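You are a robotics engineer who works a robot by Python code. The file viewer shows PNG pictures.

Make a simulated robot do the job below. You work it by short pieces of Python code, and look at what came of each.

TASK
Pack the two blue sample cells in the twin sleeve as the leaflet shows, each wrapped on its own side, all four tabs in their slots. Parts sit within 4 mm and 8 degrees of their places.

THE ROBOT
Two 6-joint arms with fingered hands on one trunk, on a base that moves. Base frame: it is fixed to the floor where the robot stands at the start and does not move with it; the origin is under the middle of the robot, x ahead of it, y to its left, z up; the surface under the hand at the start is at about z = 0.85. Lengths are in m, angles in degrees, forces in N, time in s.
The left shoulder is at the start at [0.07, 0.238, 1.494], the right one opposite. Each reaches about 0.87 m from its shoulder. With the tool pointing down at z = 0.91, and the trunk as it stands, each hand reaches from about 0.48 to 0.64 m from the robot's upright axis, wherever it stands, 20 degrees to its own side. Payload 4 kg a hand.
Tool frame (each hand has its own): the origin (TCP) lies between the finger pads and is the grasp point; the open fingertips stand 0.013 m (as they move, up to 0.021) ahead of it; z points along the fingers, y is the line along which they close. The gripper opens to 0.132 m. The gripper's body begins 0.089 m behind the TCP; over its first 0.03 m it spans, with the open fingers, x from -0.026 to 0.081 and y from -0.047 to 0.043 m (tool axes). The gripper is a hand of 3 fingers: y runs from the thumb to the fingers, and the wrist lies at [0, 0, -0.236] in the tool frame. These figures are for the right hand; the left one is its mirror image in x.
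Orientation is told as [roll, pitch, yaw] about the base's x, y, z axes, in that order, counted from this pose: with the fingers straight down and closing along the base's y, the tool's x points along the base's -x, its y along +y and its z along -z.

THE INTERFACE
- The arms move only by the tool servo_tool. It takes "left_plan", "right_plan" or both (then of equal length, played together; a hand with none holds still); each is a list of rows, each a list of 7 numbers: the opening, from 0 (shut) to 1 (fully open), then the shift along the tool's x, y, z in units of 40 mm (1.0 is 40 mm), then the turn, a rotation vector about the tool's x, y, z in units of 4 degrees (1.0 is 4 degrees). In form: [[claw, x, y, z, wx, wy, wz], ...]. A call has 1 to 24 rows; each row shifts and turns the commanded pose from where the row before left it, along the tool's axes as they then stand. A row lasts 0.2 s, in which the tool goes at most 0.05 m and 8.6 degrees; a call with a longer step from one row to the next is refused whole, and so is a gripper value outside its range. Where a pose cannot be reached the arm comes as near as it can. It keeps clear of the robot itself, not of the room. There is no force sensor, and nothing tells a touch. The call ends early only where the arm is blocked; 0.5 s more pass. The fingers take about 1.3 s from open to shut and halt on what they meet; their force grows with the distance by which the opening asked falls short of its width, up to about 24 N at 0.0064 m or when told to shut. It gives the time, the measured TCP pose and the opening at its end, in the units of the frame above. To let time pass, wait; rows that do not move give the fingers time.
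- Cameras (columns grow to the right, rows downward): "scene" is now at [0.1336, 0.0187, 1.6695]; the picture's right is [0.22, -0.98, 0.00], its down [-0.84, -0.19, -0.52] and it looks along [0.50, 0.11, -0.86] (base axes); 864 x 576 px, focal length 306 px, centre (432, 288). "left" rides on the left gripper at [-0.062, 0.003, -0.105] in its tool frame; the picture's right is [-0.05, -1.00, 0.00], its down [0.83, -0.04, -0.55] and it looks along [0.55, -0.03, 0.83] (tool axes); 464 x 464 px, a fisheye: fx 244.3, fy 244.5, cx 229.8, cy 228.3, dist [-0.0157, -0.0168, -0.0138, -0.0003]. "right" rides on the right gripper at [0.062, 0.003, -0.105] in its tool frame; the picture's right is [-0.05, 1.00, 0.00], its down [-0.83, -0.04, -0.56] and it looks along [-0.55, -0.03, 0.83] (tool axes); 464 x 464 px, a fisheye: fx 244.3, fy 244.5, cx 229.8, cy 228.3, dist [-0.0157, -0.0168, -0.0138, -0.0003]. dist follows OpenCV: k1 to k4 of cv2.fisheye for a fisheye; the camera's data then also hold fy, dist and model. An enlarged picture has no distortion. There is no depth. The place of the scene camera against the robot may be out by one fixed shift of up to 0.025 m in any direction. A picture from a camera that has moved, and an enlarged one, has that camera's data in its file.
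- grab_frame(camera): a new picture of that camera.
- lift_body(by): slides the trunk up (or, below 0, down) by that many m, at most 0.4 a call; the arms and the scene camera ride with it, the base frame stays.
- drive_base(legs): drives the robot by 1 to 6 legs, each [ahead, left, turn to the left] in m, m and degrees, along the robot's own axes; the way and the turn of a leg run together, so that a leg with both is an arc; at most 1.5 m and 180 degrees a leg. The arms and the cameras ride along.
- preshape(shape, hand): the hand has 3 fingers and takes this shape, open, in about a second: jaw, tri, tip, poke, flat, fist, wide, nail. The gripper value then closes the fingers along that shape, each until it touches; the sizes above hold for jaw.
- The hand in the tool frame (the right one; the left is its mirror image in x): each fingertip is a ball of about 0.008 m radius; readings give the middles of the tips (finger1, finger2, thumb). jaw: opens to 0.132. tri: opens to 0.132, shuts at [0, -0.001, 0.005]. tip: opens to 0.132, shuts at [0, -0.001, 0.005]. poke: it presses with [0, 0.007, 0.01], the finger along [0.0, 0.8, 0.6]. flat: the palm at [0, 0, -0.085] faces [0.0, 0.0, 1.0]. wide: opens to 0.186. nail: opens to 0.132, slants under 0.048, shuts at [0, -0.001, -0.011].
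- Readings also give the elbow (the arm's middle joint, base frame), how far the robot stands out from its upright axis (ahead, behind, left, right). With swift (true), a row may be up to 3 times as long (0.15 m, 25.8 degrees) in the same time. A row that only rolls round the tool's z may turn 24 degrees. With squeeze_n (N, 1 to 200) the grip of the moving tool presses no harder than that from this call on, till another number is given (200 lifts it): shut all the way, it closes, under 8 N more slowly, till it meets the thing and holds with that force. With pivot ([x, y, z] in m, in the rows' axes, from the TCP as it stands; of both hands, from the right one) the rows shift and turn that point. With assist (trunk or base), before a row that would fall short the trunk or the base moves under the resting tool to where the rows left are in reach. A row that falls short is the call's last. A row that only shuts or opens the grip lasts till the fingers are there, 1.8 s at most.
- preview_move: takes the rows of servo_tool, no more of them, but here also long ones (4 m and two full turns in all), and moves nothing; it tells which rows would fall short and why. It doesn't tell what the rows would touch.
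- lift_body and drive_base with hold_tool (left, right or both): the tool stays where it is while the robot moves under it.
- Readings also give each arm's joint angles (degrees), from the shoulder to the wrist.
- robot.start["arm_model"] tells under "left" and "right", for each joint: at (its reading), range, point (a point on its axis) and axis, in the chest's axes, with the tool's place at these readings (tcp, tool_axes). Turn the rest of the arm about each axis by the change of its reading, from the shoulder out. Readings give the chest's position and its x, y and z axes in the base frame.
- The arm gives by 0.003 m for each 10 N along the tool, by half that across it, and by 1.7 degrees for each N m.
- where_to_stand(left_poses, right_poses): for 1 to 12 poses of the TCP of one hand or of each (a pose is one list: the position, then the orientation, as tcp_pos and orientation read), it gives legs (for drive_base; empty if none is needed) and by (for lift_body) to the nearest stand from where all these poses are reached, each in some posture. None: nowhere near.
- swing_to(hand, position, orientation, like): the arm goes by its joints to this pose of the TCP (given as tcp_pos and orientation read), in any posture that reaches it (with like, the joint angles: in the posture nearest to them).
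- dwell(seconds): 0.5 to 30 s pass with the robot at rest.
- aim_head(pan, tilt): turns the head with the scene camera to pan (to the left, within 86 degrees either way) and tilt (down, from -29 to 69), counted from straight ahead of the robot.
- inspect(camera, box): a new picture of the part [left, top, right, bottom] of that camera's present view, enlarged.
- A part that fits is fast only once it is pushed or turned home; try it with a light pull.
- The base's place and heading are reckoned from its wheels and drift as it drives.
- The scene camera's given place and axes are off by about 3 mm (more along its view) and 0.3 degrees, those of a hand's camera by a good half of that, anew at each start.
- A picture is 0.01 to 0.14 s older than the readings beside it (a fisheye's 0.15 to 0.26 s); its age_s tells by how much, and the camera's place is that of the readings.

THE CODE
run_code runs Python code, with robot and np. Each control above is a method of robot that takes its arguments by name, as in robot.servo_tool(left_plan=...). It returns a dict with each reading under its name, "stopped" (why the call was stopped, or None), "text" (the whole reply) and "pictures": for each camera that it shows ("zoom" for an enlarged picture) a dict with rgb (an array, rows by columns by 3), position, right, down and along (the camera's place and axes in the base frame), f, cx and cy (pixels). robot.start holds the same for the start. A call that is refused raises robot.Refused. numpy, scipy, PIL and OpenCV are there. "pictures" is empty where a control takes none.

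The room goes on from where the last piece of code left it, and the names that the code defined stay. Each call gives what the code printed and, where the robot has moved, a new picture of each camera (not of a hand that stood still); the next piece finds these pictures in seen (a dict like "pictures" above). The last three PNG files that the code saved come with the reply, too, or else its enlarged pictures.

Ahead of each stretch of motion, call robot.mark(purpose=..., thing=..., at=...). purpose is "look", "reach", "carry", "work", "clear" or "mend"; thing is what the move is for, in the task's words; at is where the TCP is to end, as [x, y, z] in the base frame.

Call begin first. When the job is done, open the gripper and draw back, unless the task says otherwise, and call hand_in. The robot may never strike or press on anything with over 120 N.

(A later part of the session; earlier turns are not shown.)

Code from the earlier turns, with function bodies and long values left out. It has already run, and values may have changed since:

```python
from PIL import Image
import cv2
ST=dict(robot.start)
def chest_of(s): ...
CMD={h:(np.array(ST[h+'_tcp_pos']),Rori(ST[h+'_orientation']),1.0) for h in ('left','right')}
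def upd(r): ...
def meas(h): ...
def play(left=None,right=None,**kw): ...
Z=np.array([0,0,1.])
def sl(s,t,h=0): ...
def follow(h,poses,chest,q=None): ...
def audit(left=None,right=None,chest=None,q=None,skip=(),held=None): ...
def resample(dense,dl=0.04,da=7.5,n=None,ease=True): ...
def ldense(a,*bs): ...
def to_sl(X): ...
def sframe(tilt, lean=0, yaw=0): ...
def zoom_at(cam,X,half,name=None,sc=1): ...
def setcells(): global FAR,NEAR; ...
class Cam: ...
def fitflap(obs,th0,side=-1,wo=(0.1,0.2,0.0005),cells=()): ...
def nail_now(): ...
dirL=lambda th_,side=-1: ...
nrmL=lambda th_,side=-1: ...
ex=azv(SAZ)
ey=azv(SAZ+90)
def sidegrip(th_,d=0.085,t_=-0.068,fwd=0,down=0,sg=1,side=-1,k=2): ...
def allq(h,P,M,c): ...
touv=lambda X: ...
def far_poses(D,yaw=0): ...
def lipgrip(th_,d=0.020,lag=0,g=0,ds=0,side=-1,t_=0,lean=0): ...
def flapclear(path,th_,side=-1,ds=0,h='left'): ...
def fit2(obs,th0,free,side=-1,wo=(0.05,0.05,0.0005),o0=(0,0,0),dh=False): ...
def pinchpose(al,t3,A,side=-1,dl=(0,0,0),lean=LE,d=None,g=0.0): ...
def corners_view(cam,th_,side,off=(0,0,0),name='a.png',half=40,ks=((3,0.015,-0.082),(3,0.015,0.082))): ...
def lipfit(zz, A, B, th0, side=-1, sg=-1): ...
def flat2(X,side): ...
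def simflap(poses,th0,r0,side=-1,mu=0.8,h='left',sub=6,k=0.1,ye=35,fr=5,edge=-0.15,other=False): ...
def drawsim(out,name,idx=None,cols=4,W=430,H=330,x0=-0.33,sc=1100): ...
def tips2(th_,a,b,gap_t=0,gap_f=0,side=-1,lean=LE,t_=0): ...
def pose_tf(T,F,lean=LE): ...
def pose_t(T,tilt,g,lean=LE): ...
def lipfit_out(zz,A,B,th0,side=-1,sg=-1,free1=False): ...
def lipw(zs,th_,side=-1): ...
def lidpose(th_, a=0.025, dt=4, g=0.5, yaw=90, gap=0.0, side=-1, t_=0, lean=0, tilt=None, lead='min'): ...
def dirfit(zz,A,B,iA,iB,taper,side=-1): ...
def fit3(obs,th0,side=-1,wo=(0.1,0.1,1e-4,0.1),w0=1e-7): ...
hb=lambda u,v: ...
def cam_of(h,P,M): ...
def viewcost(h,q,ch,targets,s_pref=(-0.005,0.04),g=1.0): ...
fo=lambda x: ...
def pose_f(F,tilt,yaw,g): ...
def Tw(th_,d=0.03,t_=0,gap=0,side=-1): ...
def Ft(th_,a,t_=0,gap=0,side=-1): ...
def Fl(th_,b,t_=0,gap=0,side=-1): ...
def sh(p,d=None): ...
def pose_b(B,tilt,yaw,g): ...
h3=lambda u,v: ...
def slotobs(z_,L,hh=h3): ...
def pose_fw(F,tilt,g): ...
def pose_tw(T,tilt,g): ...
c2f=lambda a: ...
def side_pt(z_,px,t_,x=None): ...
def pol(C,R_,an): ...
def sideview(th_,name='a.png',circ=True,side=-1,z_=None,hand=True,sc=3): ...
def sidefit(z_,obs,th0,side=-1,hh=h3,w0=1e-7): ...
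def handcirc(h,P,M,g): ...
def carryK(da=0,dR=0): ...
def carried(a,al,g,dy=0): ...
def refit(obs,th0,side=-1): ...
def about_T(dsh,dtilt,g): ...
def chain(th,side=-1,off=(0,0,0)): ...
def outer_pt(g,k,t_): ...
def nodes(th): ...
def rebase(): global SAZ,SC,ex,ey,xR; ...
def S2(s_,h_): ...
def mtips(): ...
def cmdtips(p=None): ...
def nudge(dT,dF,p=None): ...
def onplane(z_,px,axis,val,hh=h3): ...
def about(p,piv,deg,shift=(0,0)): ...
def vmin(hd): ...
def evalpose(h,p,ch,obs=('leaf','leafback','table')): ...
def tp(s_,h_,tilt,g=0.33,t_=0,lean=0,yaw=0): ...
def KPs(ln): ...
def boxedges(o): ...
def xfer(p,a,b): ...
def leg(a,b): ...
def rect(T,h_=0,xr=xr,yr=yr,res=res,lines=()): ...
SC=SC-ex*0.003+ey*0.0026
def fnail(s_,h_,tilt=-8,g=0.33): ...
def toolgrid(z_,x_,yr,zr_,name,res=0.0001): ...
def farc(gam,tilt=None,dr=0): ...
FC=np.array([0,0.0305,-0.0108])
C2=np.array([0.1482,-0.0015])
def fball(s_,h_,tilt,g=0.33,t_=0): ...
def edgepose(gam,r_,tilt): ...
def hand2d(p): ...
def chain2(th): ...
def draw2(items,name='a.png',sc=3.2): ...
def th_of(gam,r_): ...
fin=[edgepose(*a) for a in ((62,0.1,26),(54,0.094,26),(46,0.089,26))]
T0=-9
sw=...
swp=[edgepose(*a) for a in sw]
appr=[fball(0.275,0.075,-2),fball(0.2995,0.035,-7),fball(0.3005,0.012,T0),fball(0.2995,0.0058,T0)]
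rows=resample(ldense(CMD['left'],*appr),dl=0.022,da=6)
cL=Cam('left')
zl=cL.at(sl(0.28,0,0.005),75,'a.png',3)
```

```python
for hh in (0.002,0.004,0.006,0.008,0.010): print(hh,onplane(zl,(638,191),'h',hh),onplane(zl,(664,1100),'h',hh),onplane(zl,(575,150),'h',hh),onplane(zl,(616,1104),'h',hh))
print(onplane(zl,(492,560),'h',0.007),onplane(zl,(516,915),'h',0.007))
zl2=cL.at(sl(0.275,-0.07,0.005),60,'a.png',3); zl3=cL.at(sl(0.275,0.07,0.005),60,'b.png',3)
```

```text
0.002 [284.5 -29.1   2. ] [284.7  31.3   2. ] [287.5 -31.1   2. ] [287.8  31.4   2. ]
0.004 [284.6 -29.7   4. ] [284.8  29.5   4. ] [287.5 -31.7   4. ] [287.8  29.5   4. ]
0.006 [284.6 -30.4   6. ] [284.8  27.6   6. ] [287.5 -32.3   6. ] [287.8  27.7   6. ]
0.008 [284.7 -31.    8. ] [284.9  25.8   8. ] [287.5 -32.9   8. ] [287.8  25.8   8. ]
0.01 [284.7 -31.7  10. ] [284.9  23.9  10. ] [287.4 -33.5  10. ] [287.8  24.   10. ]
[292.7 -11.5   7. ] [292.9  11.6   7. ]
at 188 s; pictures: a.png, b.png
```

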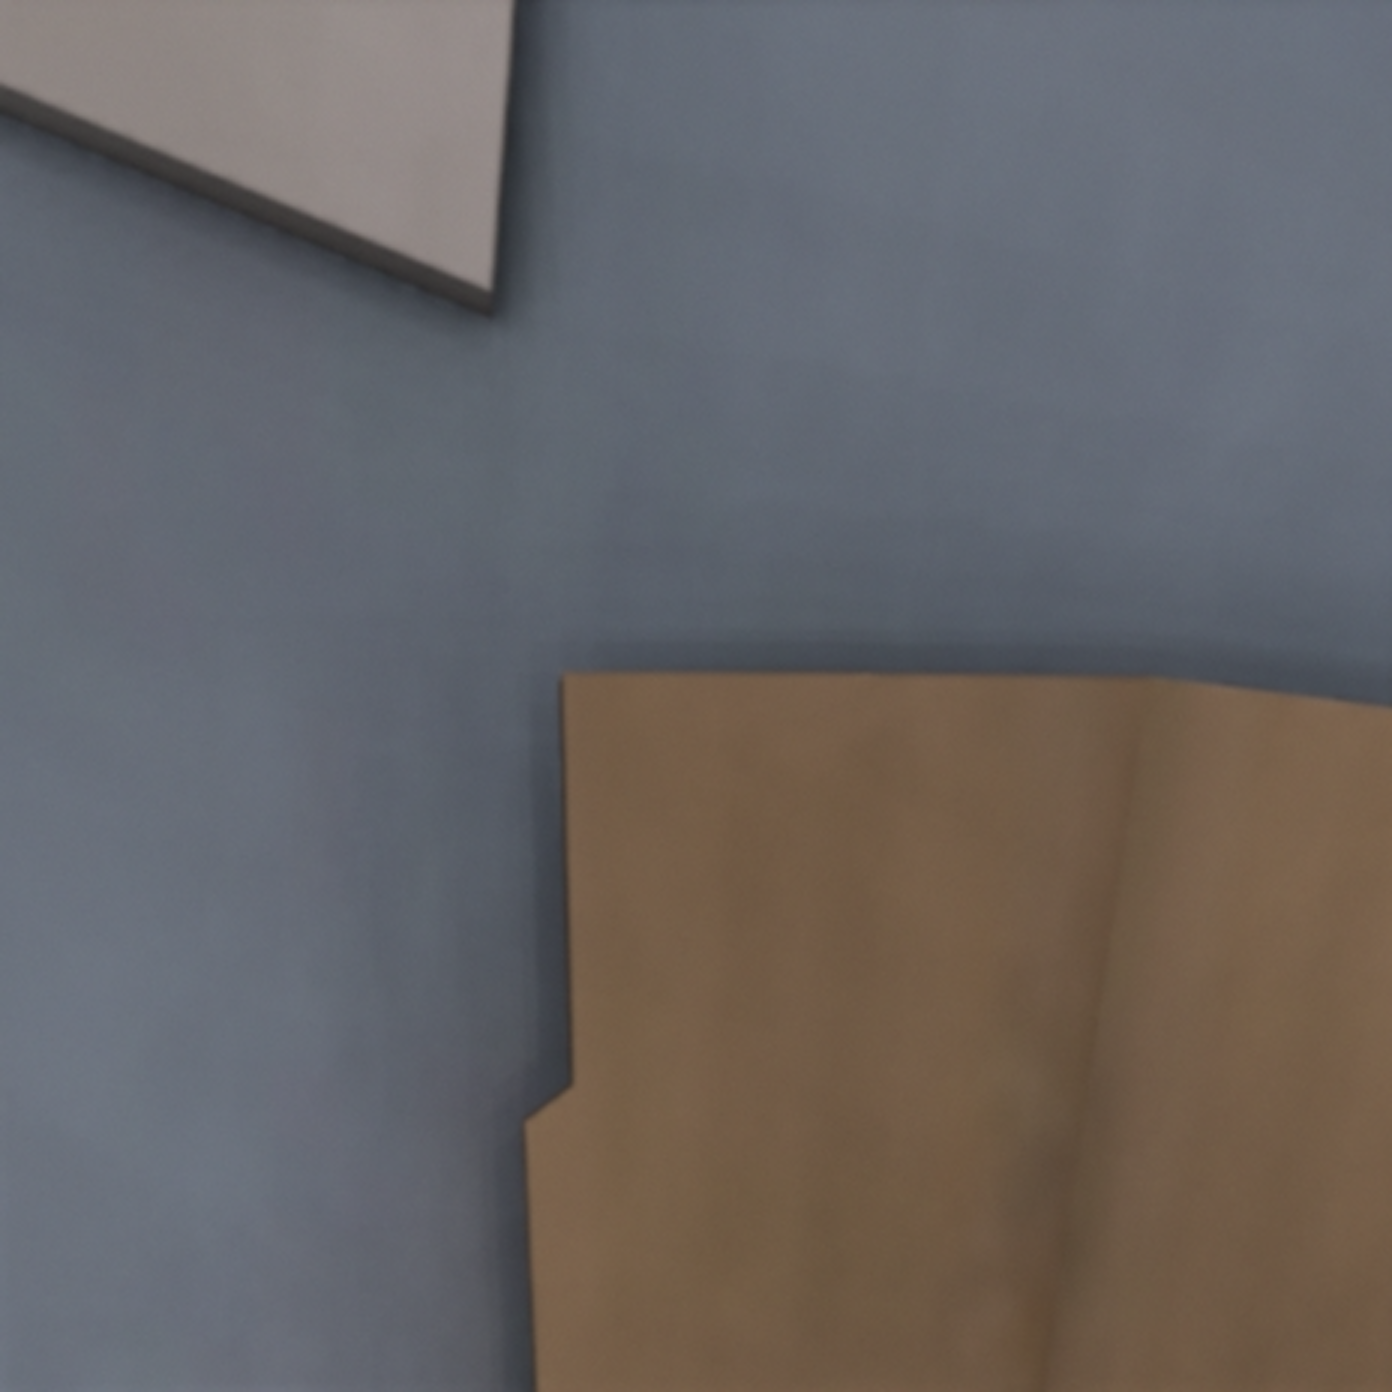

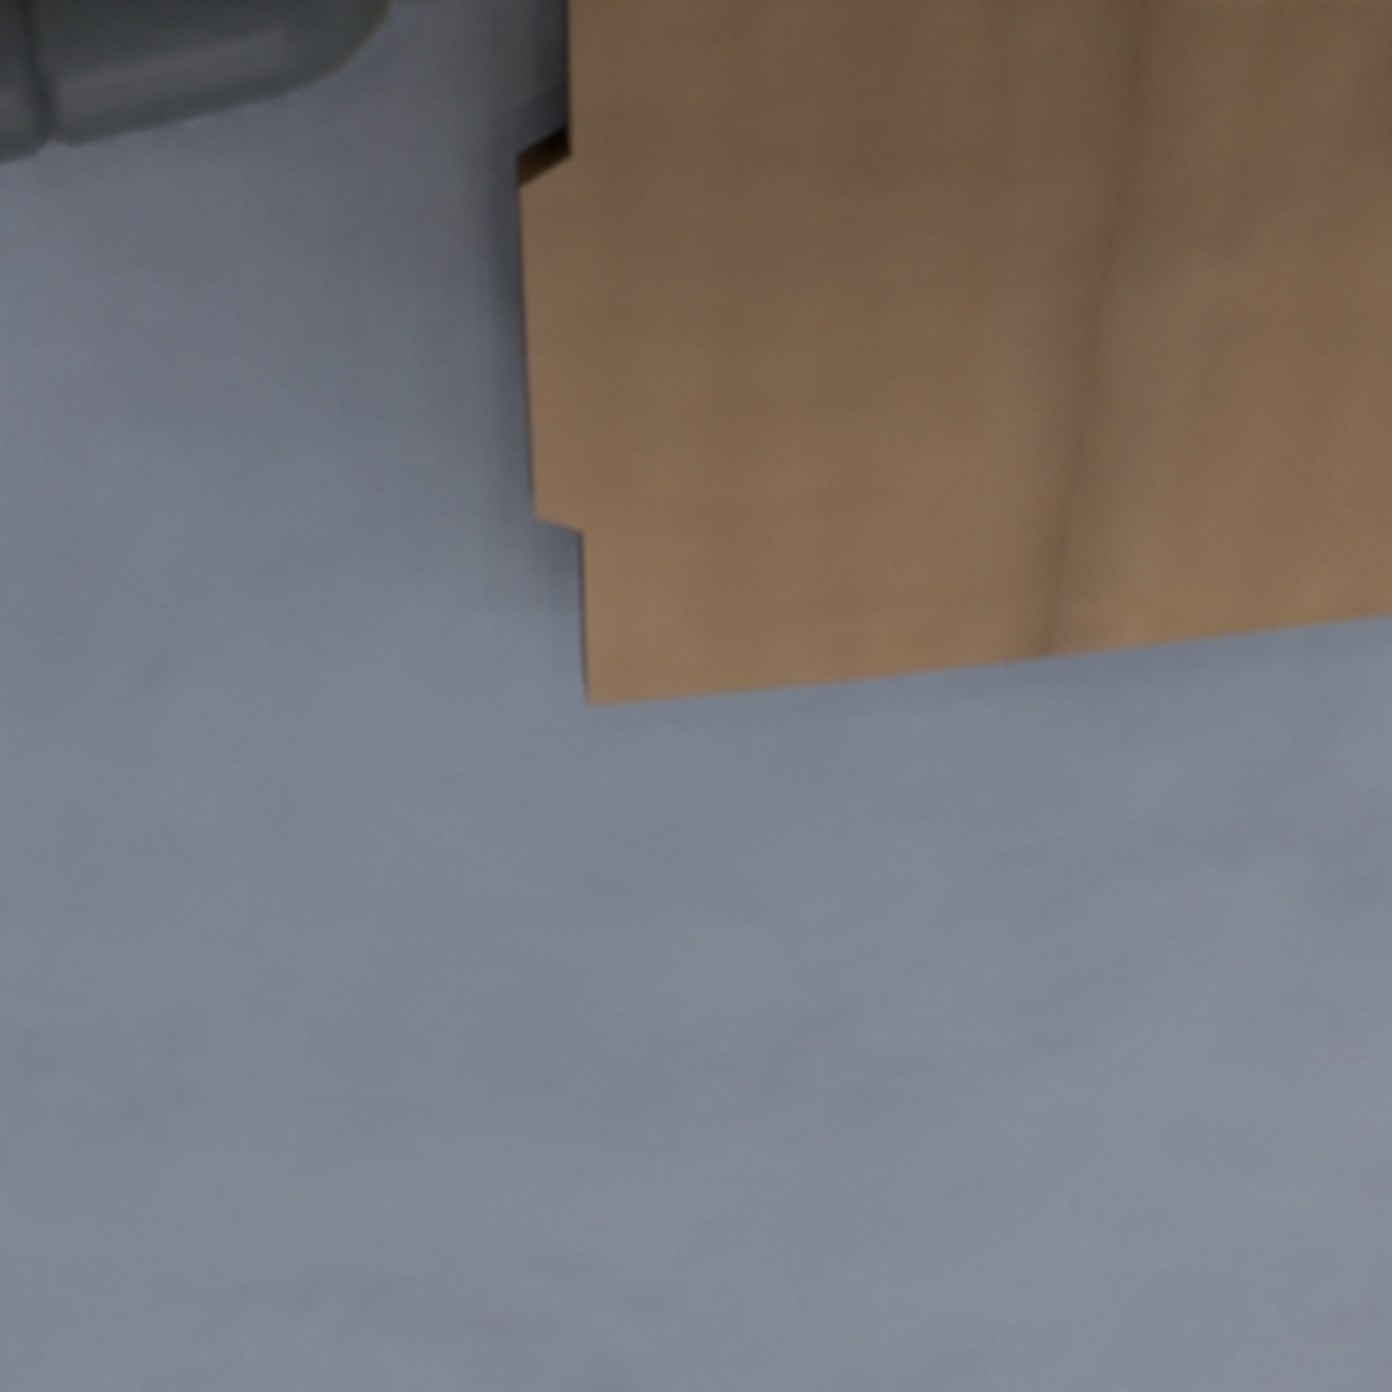

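```python
print('stand corner',onplane(zl2,(492,292),'h',0.0))
for hh in (0.004,0.006,0.008): print(hh,onplane(zl2,(564,674),'h',hh),onplane(zl3,(588,704),'h',hh),onplane(zl2,(1150,678),'h',hh-0.002),onplane(zl3,(1047,655),'h',hh-0.002))
T=[cL.at(sl(s_,t_,0),60) for s_ in (0.12,0.19,0.26) for t_ in (-0.05,0.05)]
Image.fromarray(rect(T)).save('a.png')
Image.fromarray(rect([zoom_at('scene',sl(0.2,0,0),50)])).save('b.png')
```

```text
stand corner [287.  -94.7   0. ]
0.004 [284.1 -80.4   4. ] [284.9  80.8   4. ] [250.7 -83.3   2. ] [251.4  83.7   2. ]
0.006 [284.2 -80.1   6. ] [284.9  77.9   6. ] [251.4 -82.9   4. ] [252.1  80.8   4. ]
0.008 [284.3 -79.7   8. ] [284.9  75.    8. ] [252.1 -82.5   6. ] [252.9  78.    6. ]
at 188 s; pictures: a.png, b.png
```

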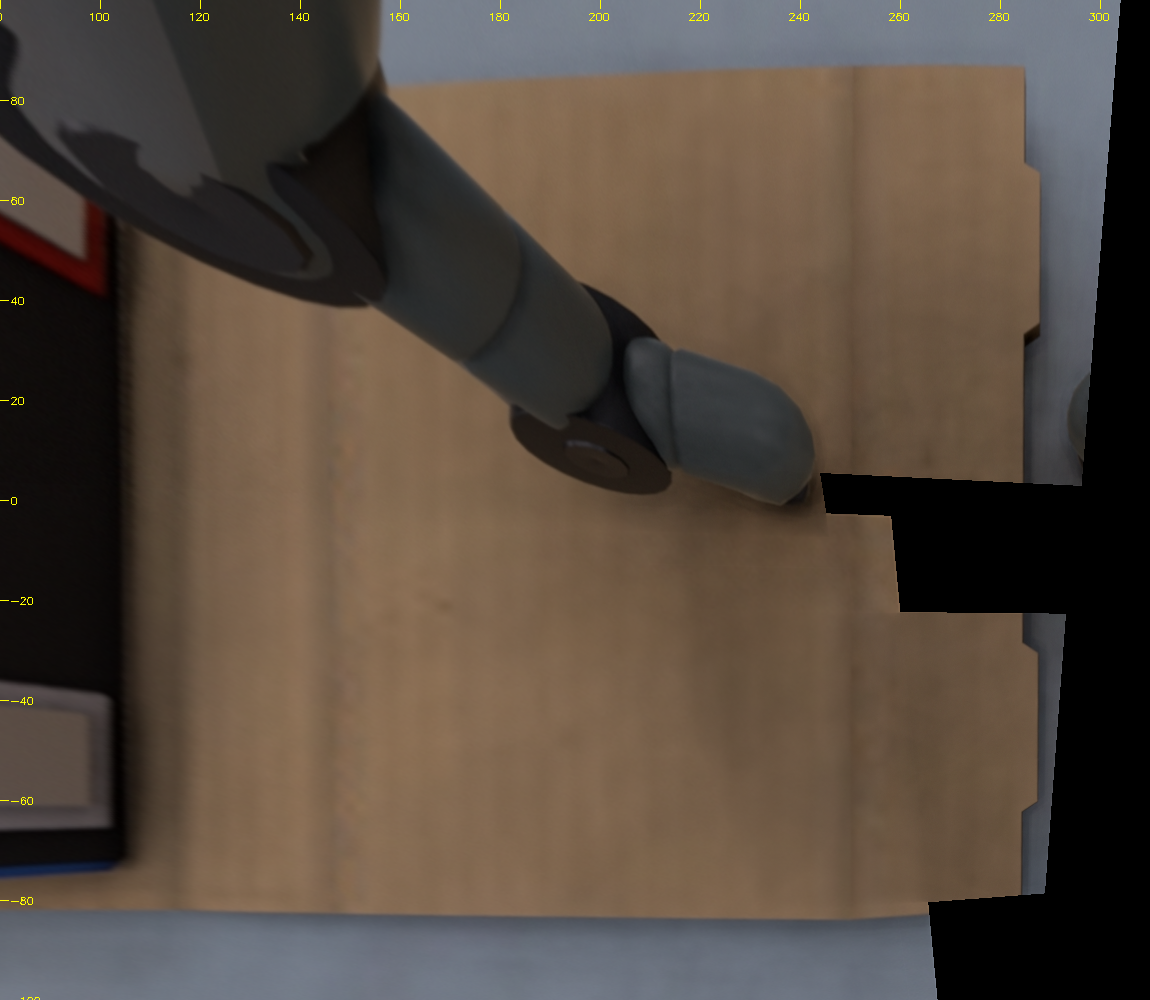

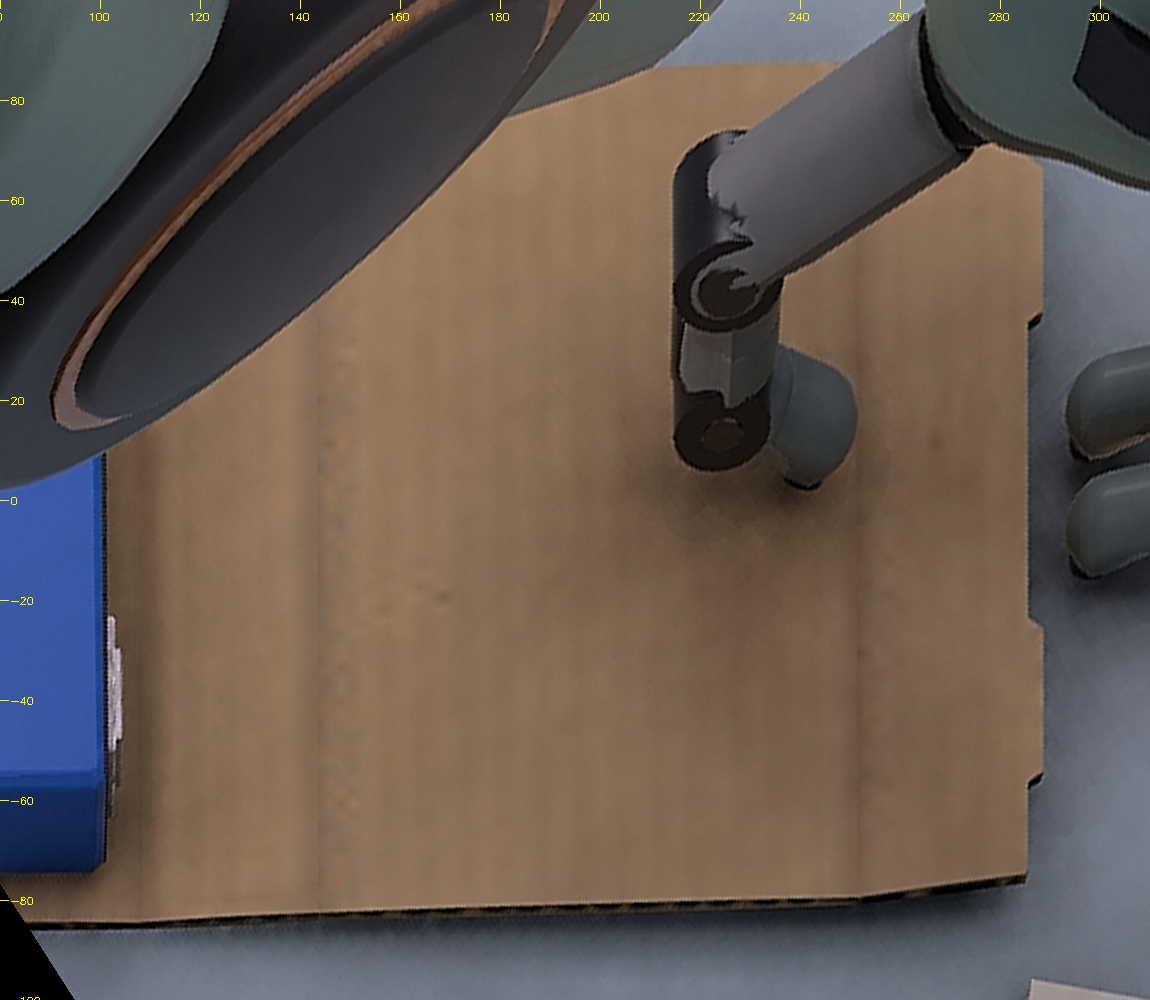

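```python
DR=-0.0037
sw[0]=(2.6,0.1415,T0); sw[1]=(2.6,0.137,T0); sw[2]=(3.0,0.134,T0)
swp=[edgepose(a[0],a[1]+DR,a[2]) for a in sw]
robot.mark(purpose='work',thing='far flap: swing it up and fold its lip',at=list(map(float,swp[8][0])))
play(left=swp[:9]); mtips()
cL=Cam('left'); zl=cL.at(sl(0.25,0,0.04),110,'a.png',3)
zs=zoom_at('scene',sl(0.21,-0.02,0.03),50,'b.png',2)
```

```text
left at [0.6577 0.233  0.8943] err mm [0.1 1.6 0.8] deg [-0.3  0.2 -0.2] grip 0.0433 t 191.1
tips [[268.3, -10.1, 52.8], [269.2, 12.6, 53.3], [207.4, 1.7, 53.6]] cmd-meas [-1.  -1.2 -0.8]
at 191 s; pictures: scene, left, a.png, b.png
```

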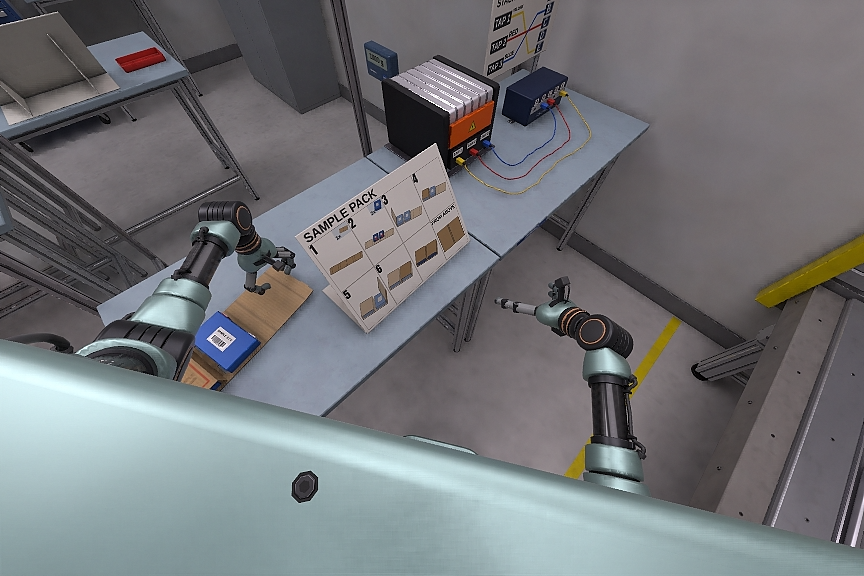

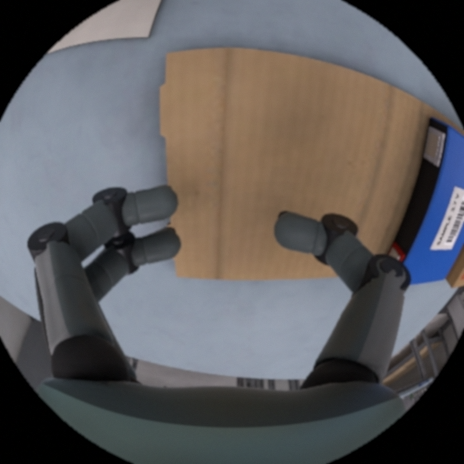

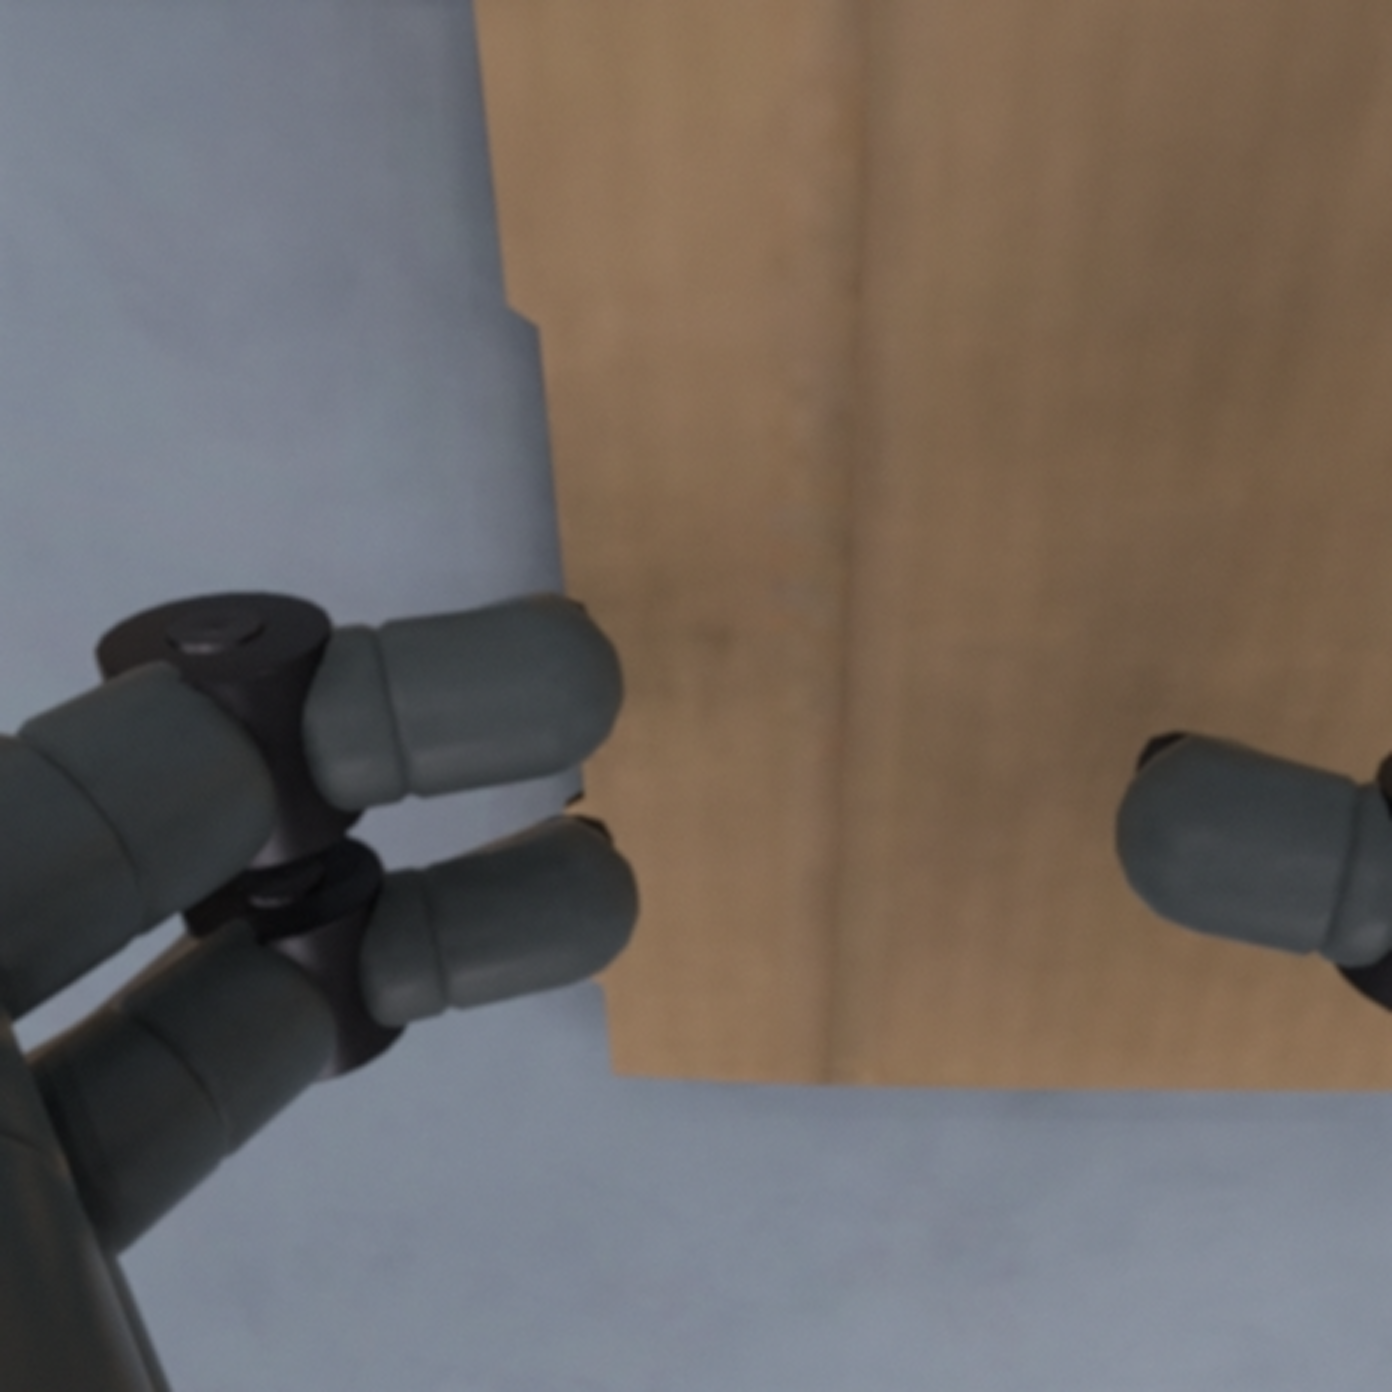

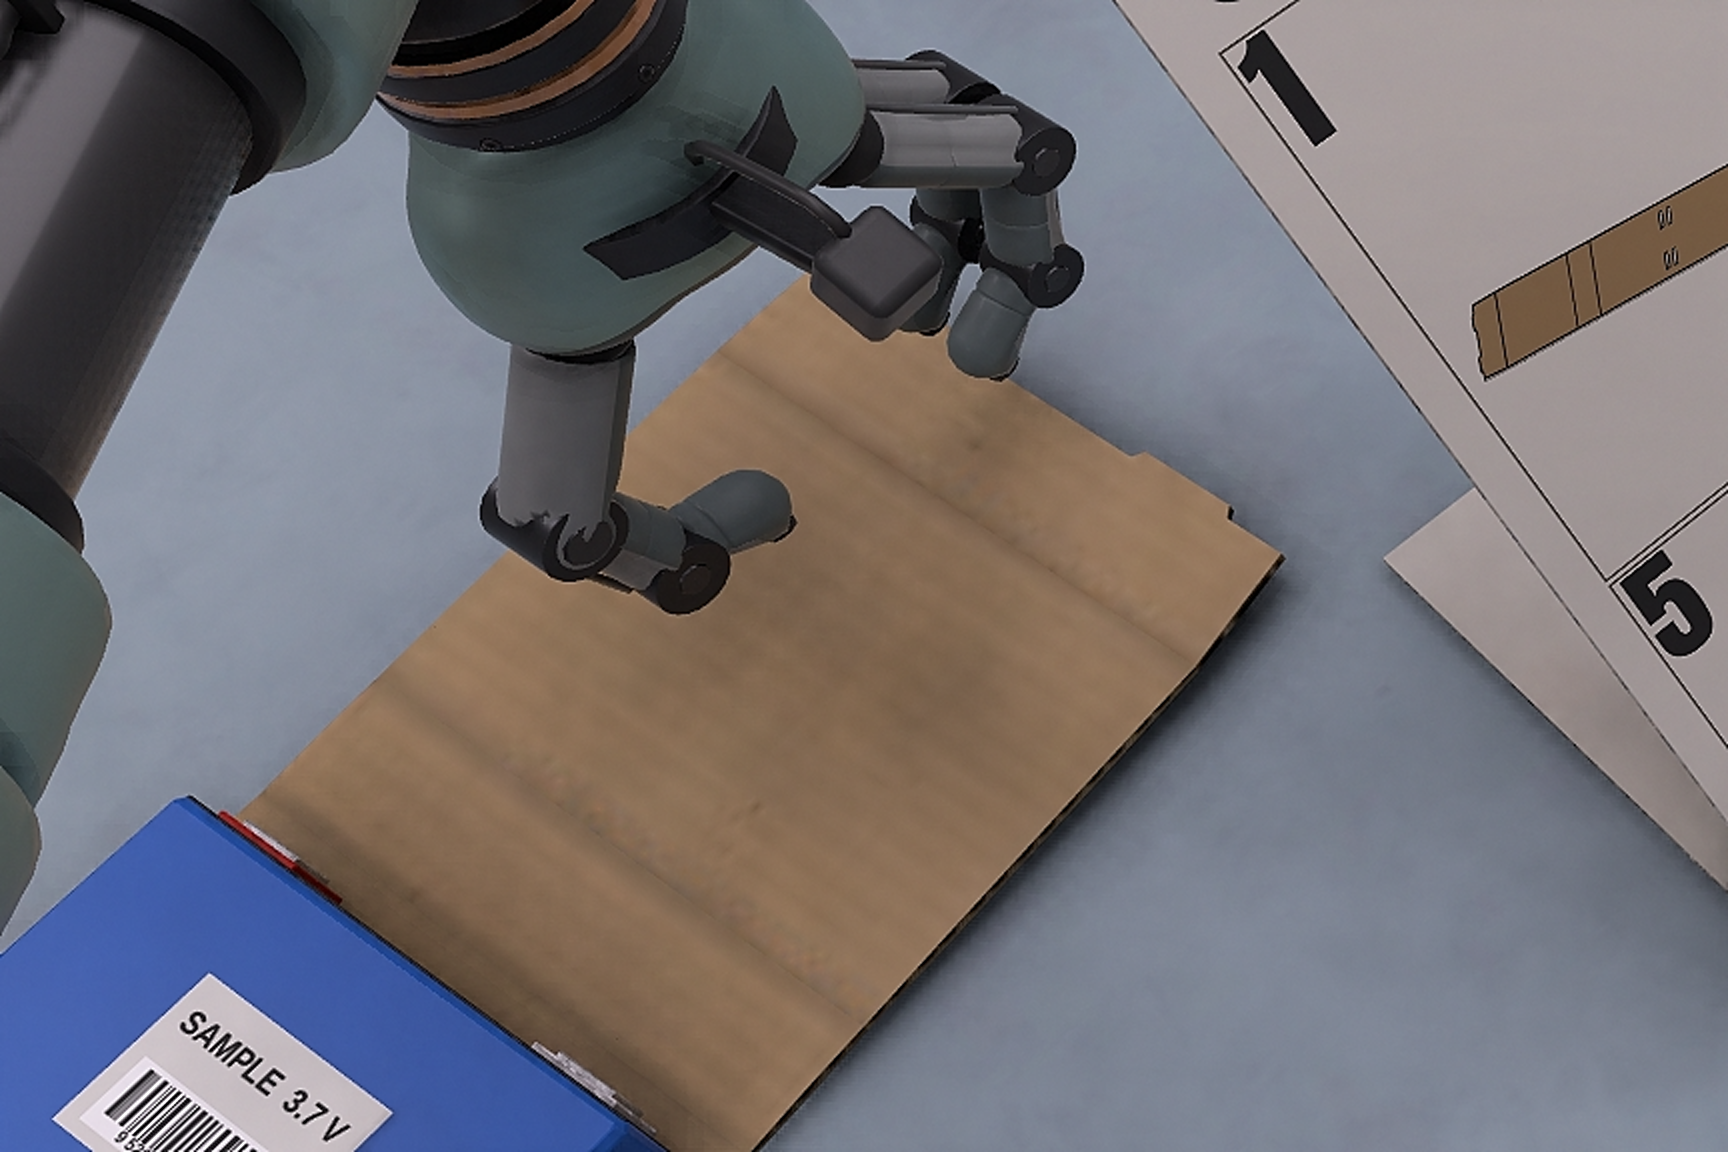

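```python
T=[cL.at(sl(s_,t_,0),60) for s_ in (0.11,0.18,0.25) for t_ in (-0.06,0,0.06)]
Image.fromarray(rect(T)).save('a.png')
Image.fromarray(rect([zoom_at('scene',sl(0.2,0,0),50)])).save('b.png')
Pm,Mm=meas('left')
zf=cL.at(Pm+Mm@np.array([0.012,0.028,-0.006]),24); zt=cL.at(Pm+Mm@np.array([0,-0.028,-0.006]),24)
zs=zoom_at('scene',Pm,24)
Image.fromarray(np.vstack([cv2.resize(np.hstack([zf['rgb'],zt['rgb']]),(1392,696),interpolation=cv2.INTER_CUBIC),cv2.resize(zs['rgb'],(1392,928),interpolation=cv2.INTER_CUBIC)])).save('c.png')
```

```text
at 191 s; pictures: a.png, b.png, c.png
```

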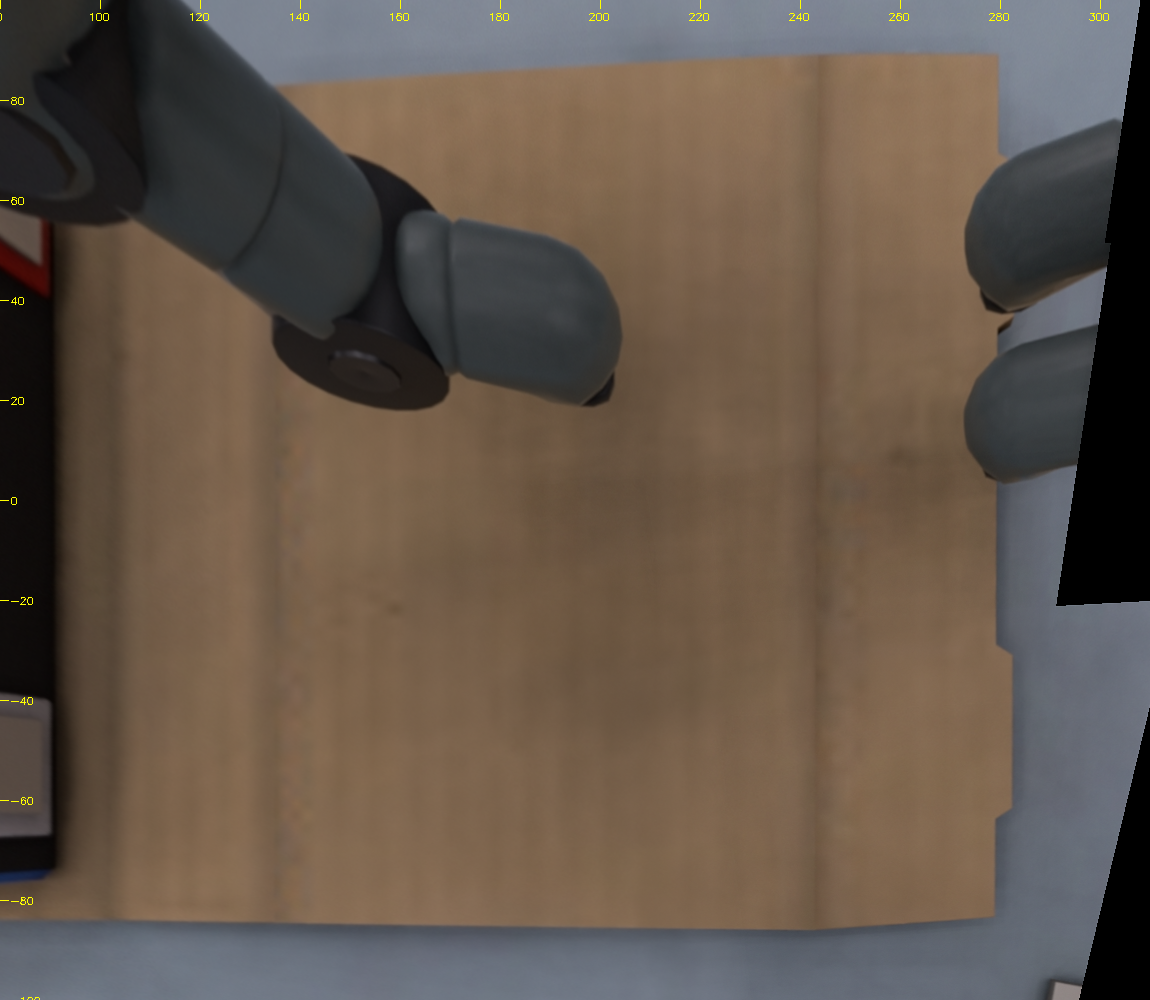

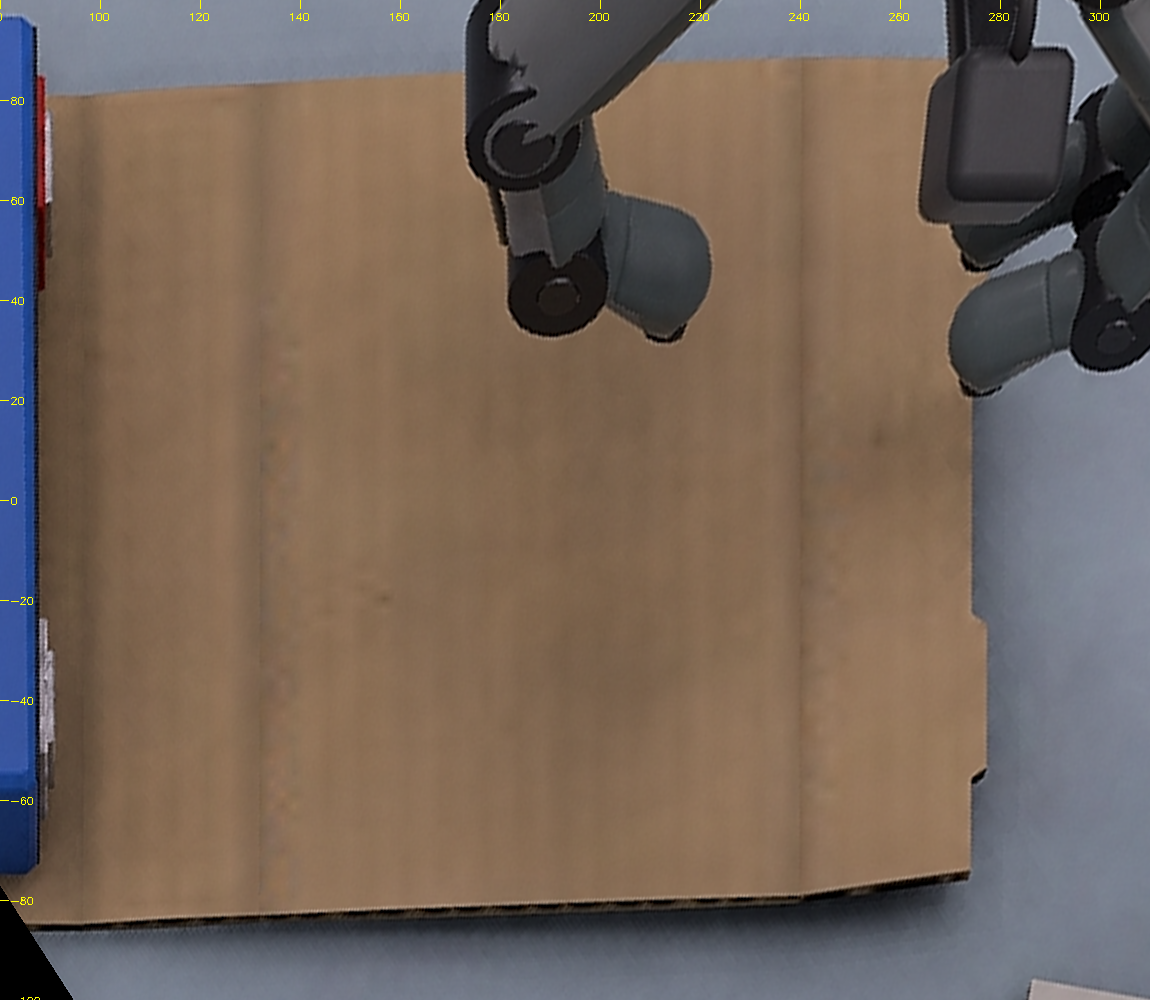

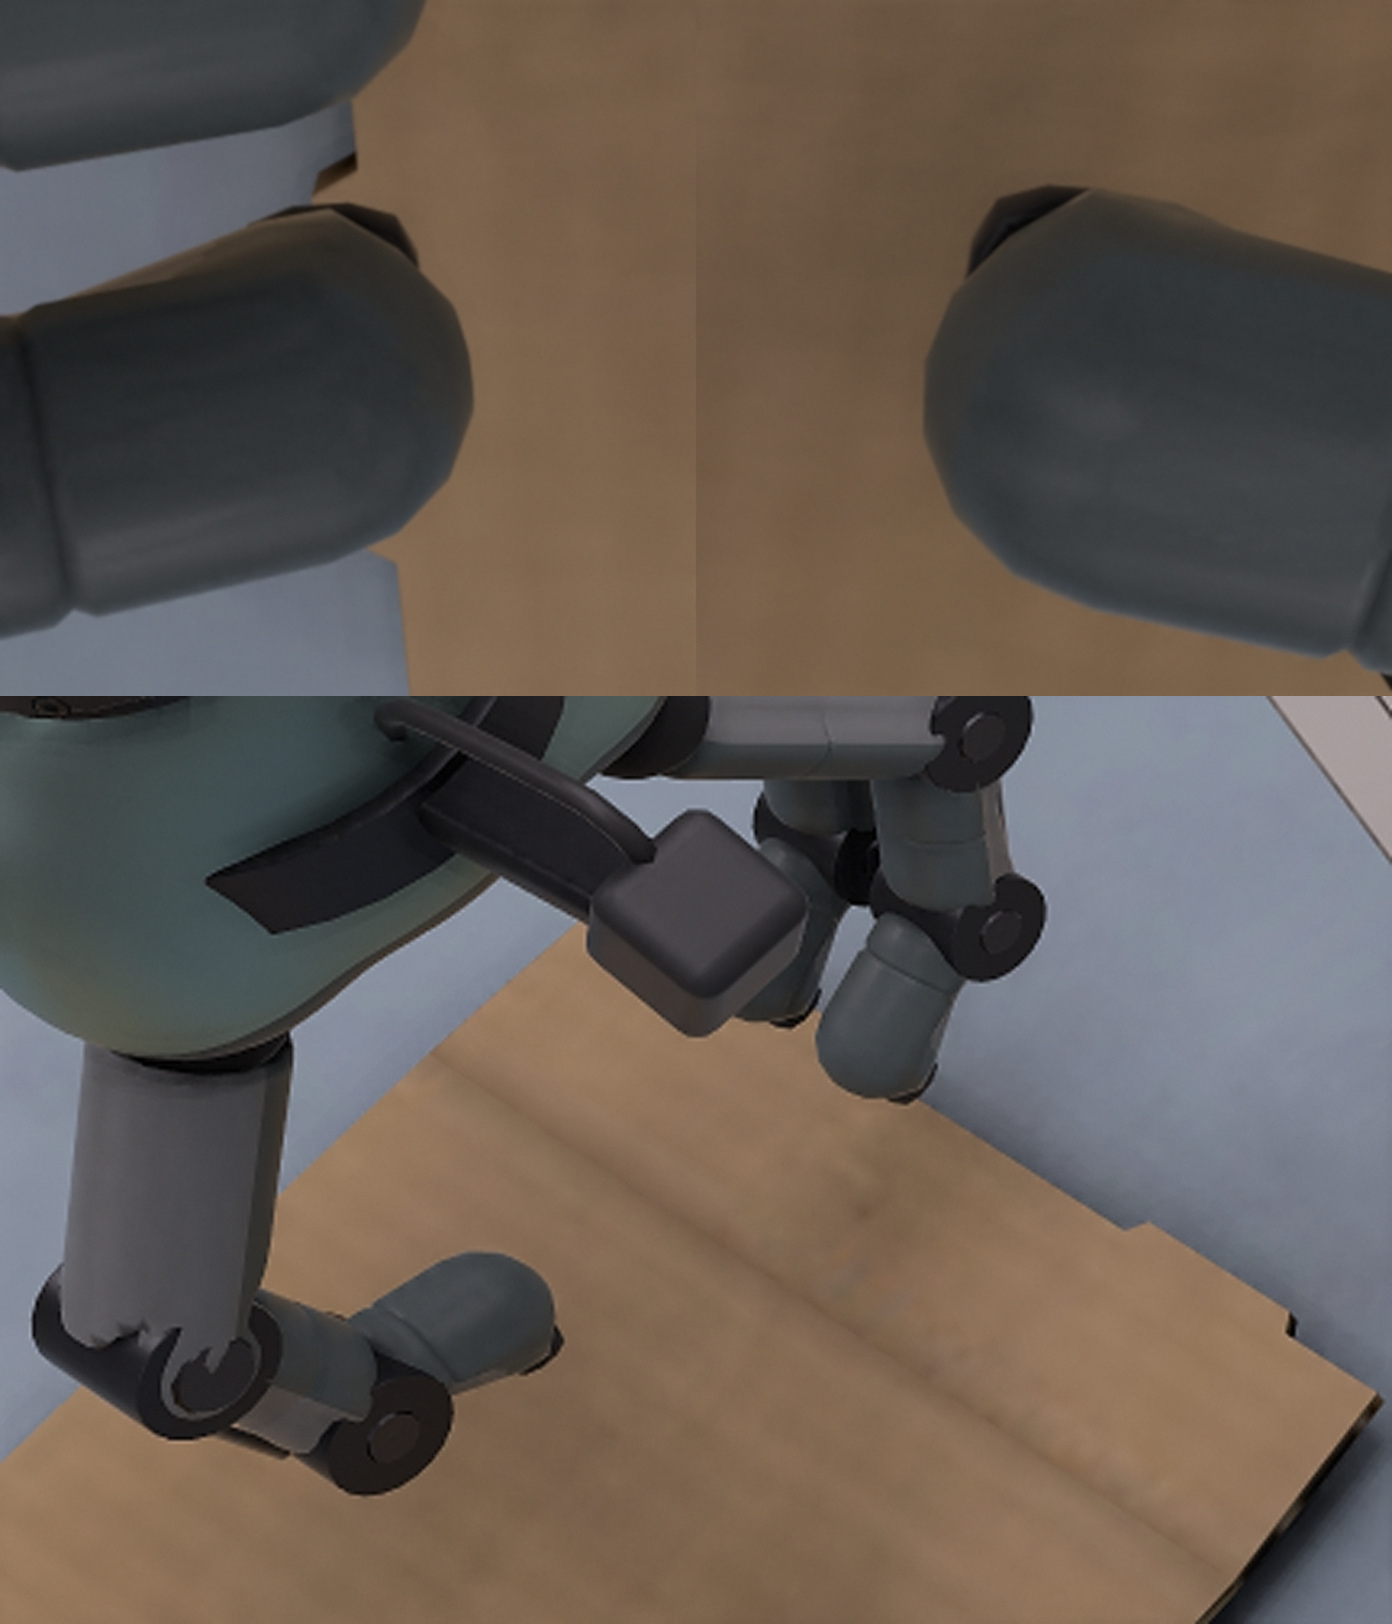

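```python
SC=SC-ex*0.0128-ey*0.0006; setcells()
def wpose(th,tilt=None,d=0.0165,g=0.9,zt=-0.006,up=0):
    f=chain(th,1); A=sum(th) if tilt is None else tilt; M=sframe(A,0,90)
    return (f(3,d,0,-0.0015)+Z*up-M[:,2]*zt,M,g)
th0=[0.5,3.5,1]
hov=wpose(th0,up=0.02)
print(to_sl(hov[0]),to_sl(hov[0]+hov[1][:,1]*0.09),to_sl(hov[0]+hov[1]@np.array([-0.062,0,-0.105])))
mid=(sl(0.255,0,0.05),sframe(3,0,60),0.95)
rows=resample(ldense((CMD['left'][0],CMD['left'][1],1.0),mid,hov),da=20)
lift=[wpose(t_) for t_ in ([0.5,3.5,1],[3,10,-2],[5,18,-6],[7,26,-11],[8,34,-16],[9,42,-21],[9,48,-24])]
audit(left=rows+lift)
print([q.round() for q in follow('left',rows+lift,chest_of(ST))][-8:])
```

```text
[271.6993  -0.      21.7041] [271.6993  90.      21.7041] [324.3121  -0.     131.7082]
left 13 rows; unreachable 0 margin 24.3 maxstep 18.0 end q [-24.  64.   0.  87.  86. -36.  54.]
  clear {'table': -0.009, 'glass': 0.236, 'leaf': 0.07, 'leafback': 0.071, 'leafbase': 0.039, 'cellN': 0.177, 'cellF': 0.066}
  arm-arm 0.345 at row 0
[array([ 17.,  33.,   0.,  60.,  35., -77.,  53.]), array([ 18.,  31.,   0.,  55.,  34., -74.,  51.]), array([ 12.,  36.,   0.,  64.,  42., -72.,  53.]), array([  4.,  41.,   0.,  72.,  51., -67.,  55.]), array([ -3.,  47.,   0.,  78.,  60., -60.,  57.]), array([ -9.,  53.,   0.,  82.,  68., -53.,  57.]), array([-17.,  59.,   0.,  86.,  78., -44.,  56.]), array([-24.,  64.,   0.,  87.,  86., -36.,  54.])]
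at 191 s; pictures: none, as the robot has not moved
```

```python
robot.mark(purpose='mend',thing='far flap: take the lip by its side edges',at=list(map(float,hov[0])))
upd(robot.preshape(shape='wide',hand='left')); print(ST['left_fingertips'],ST['left_grip_width']); CMD['left']=(CMD['left'][0],CMD['left'][1],1.0)
hov=(hov[0],hov[1],0.93); rows=resample(ldense(CMD['left'],mid,hov),da=8)
print(len(rows))
play(left=rows); mtips(); print(ST['left_fingertips'],ST['left_grip_width'])
cL=Cam('left'); 
za=cL.at(sl(0.272,0.082,0.01),50,'a.png',3); zb=cL.at(sl(0.272,-0.082,0.01),50,'b.png',3)
zs=zoom_at('scene',sl(0.26,-0.0,0.02),50,'c.png',2)
```

```text
[[-0.0122, 0.102, -0.0119], [0.0116, 0.0999, -0.0116], [-0.0003, -0.0987, -0.0144]] 0.1834
13
left at [0.6755 0.2449 0.8741] err mm [0.3 1.1 0. ] deg [-0.1 -0.1 -0.4] grip 0.1721 t 195.8
tips [[285.1, 96.0, 30.7], [260.1, 94.3, 28.3], [270.1, -95.6, 31.8]] cmd-meas [-0.9 -0.7 -0. ]
[[-0.0126, 0.0954, -0.0081], [0.0125, 0.0935, -0.0079], [0.001, -0.0963, -0.01]] 0.1721
at 196 s; pictures: scene, left, a.png, b.png, c.png
```

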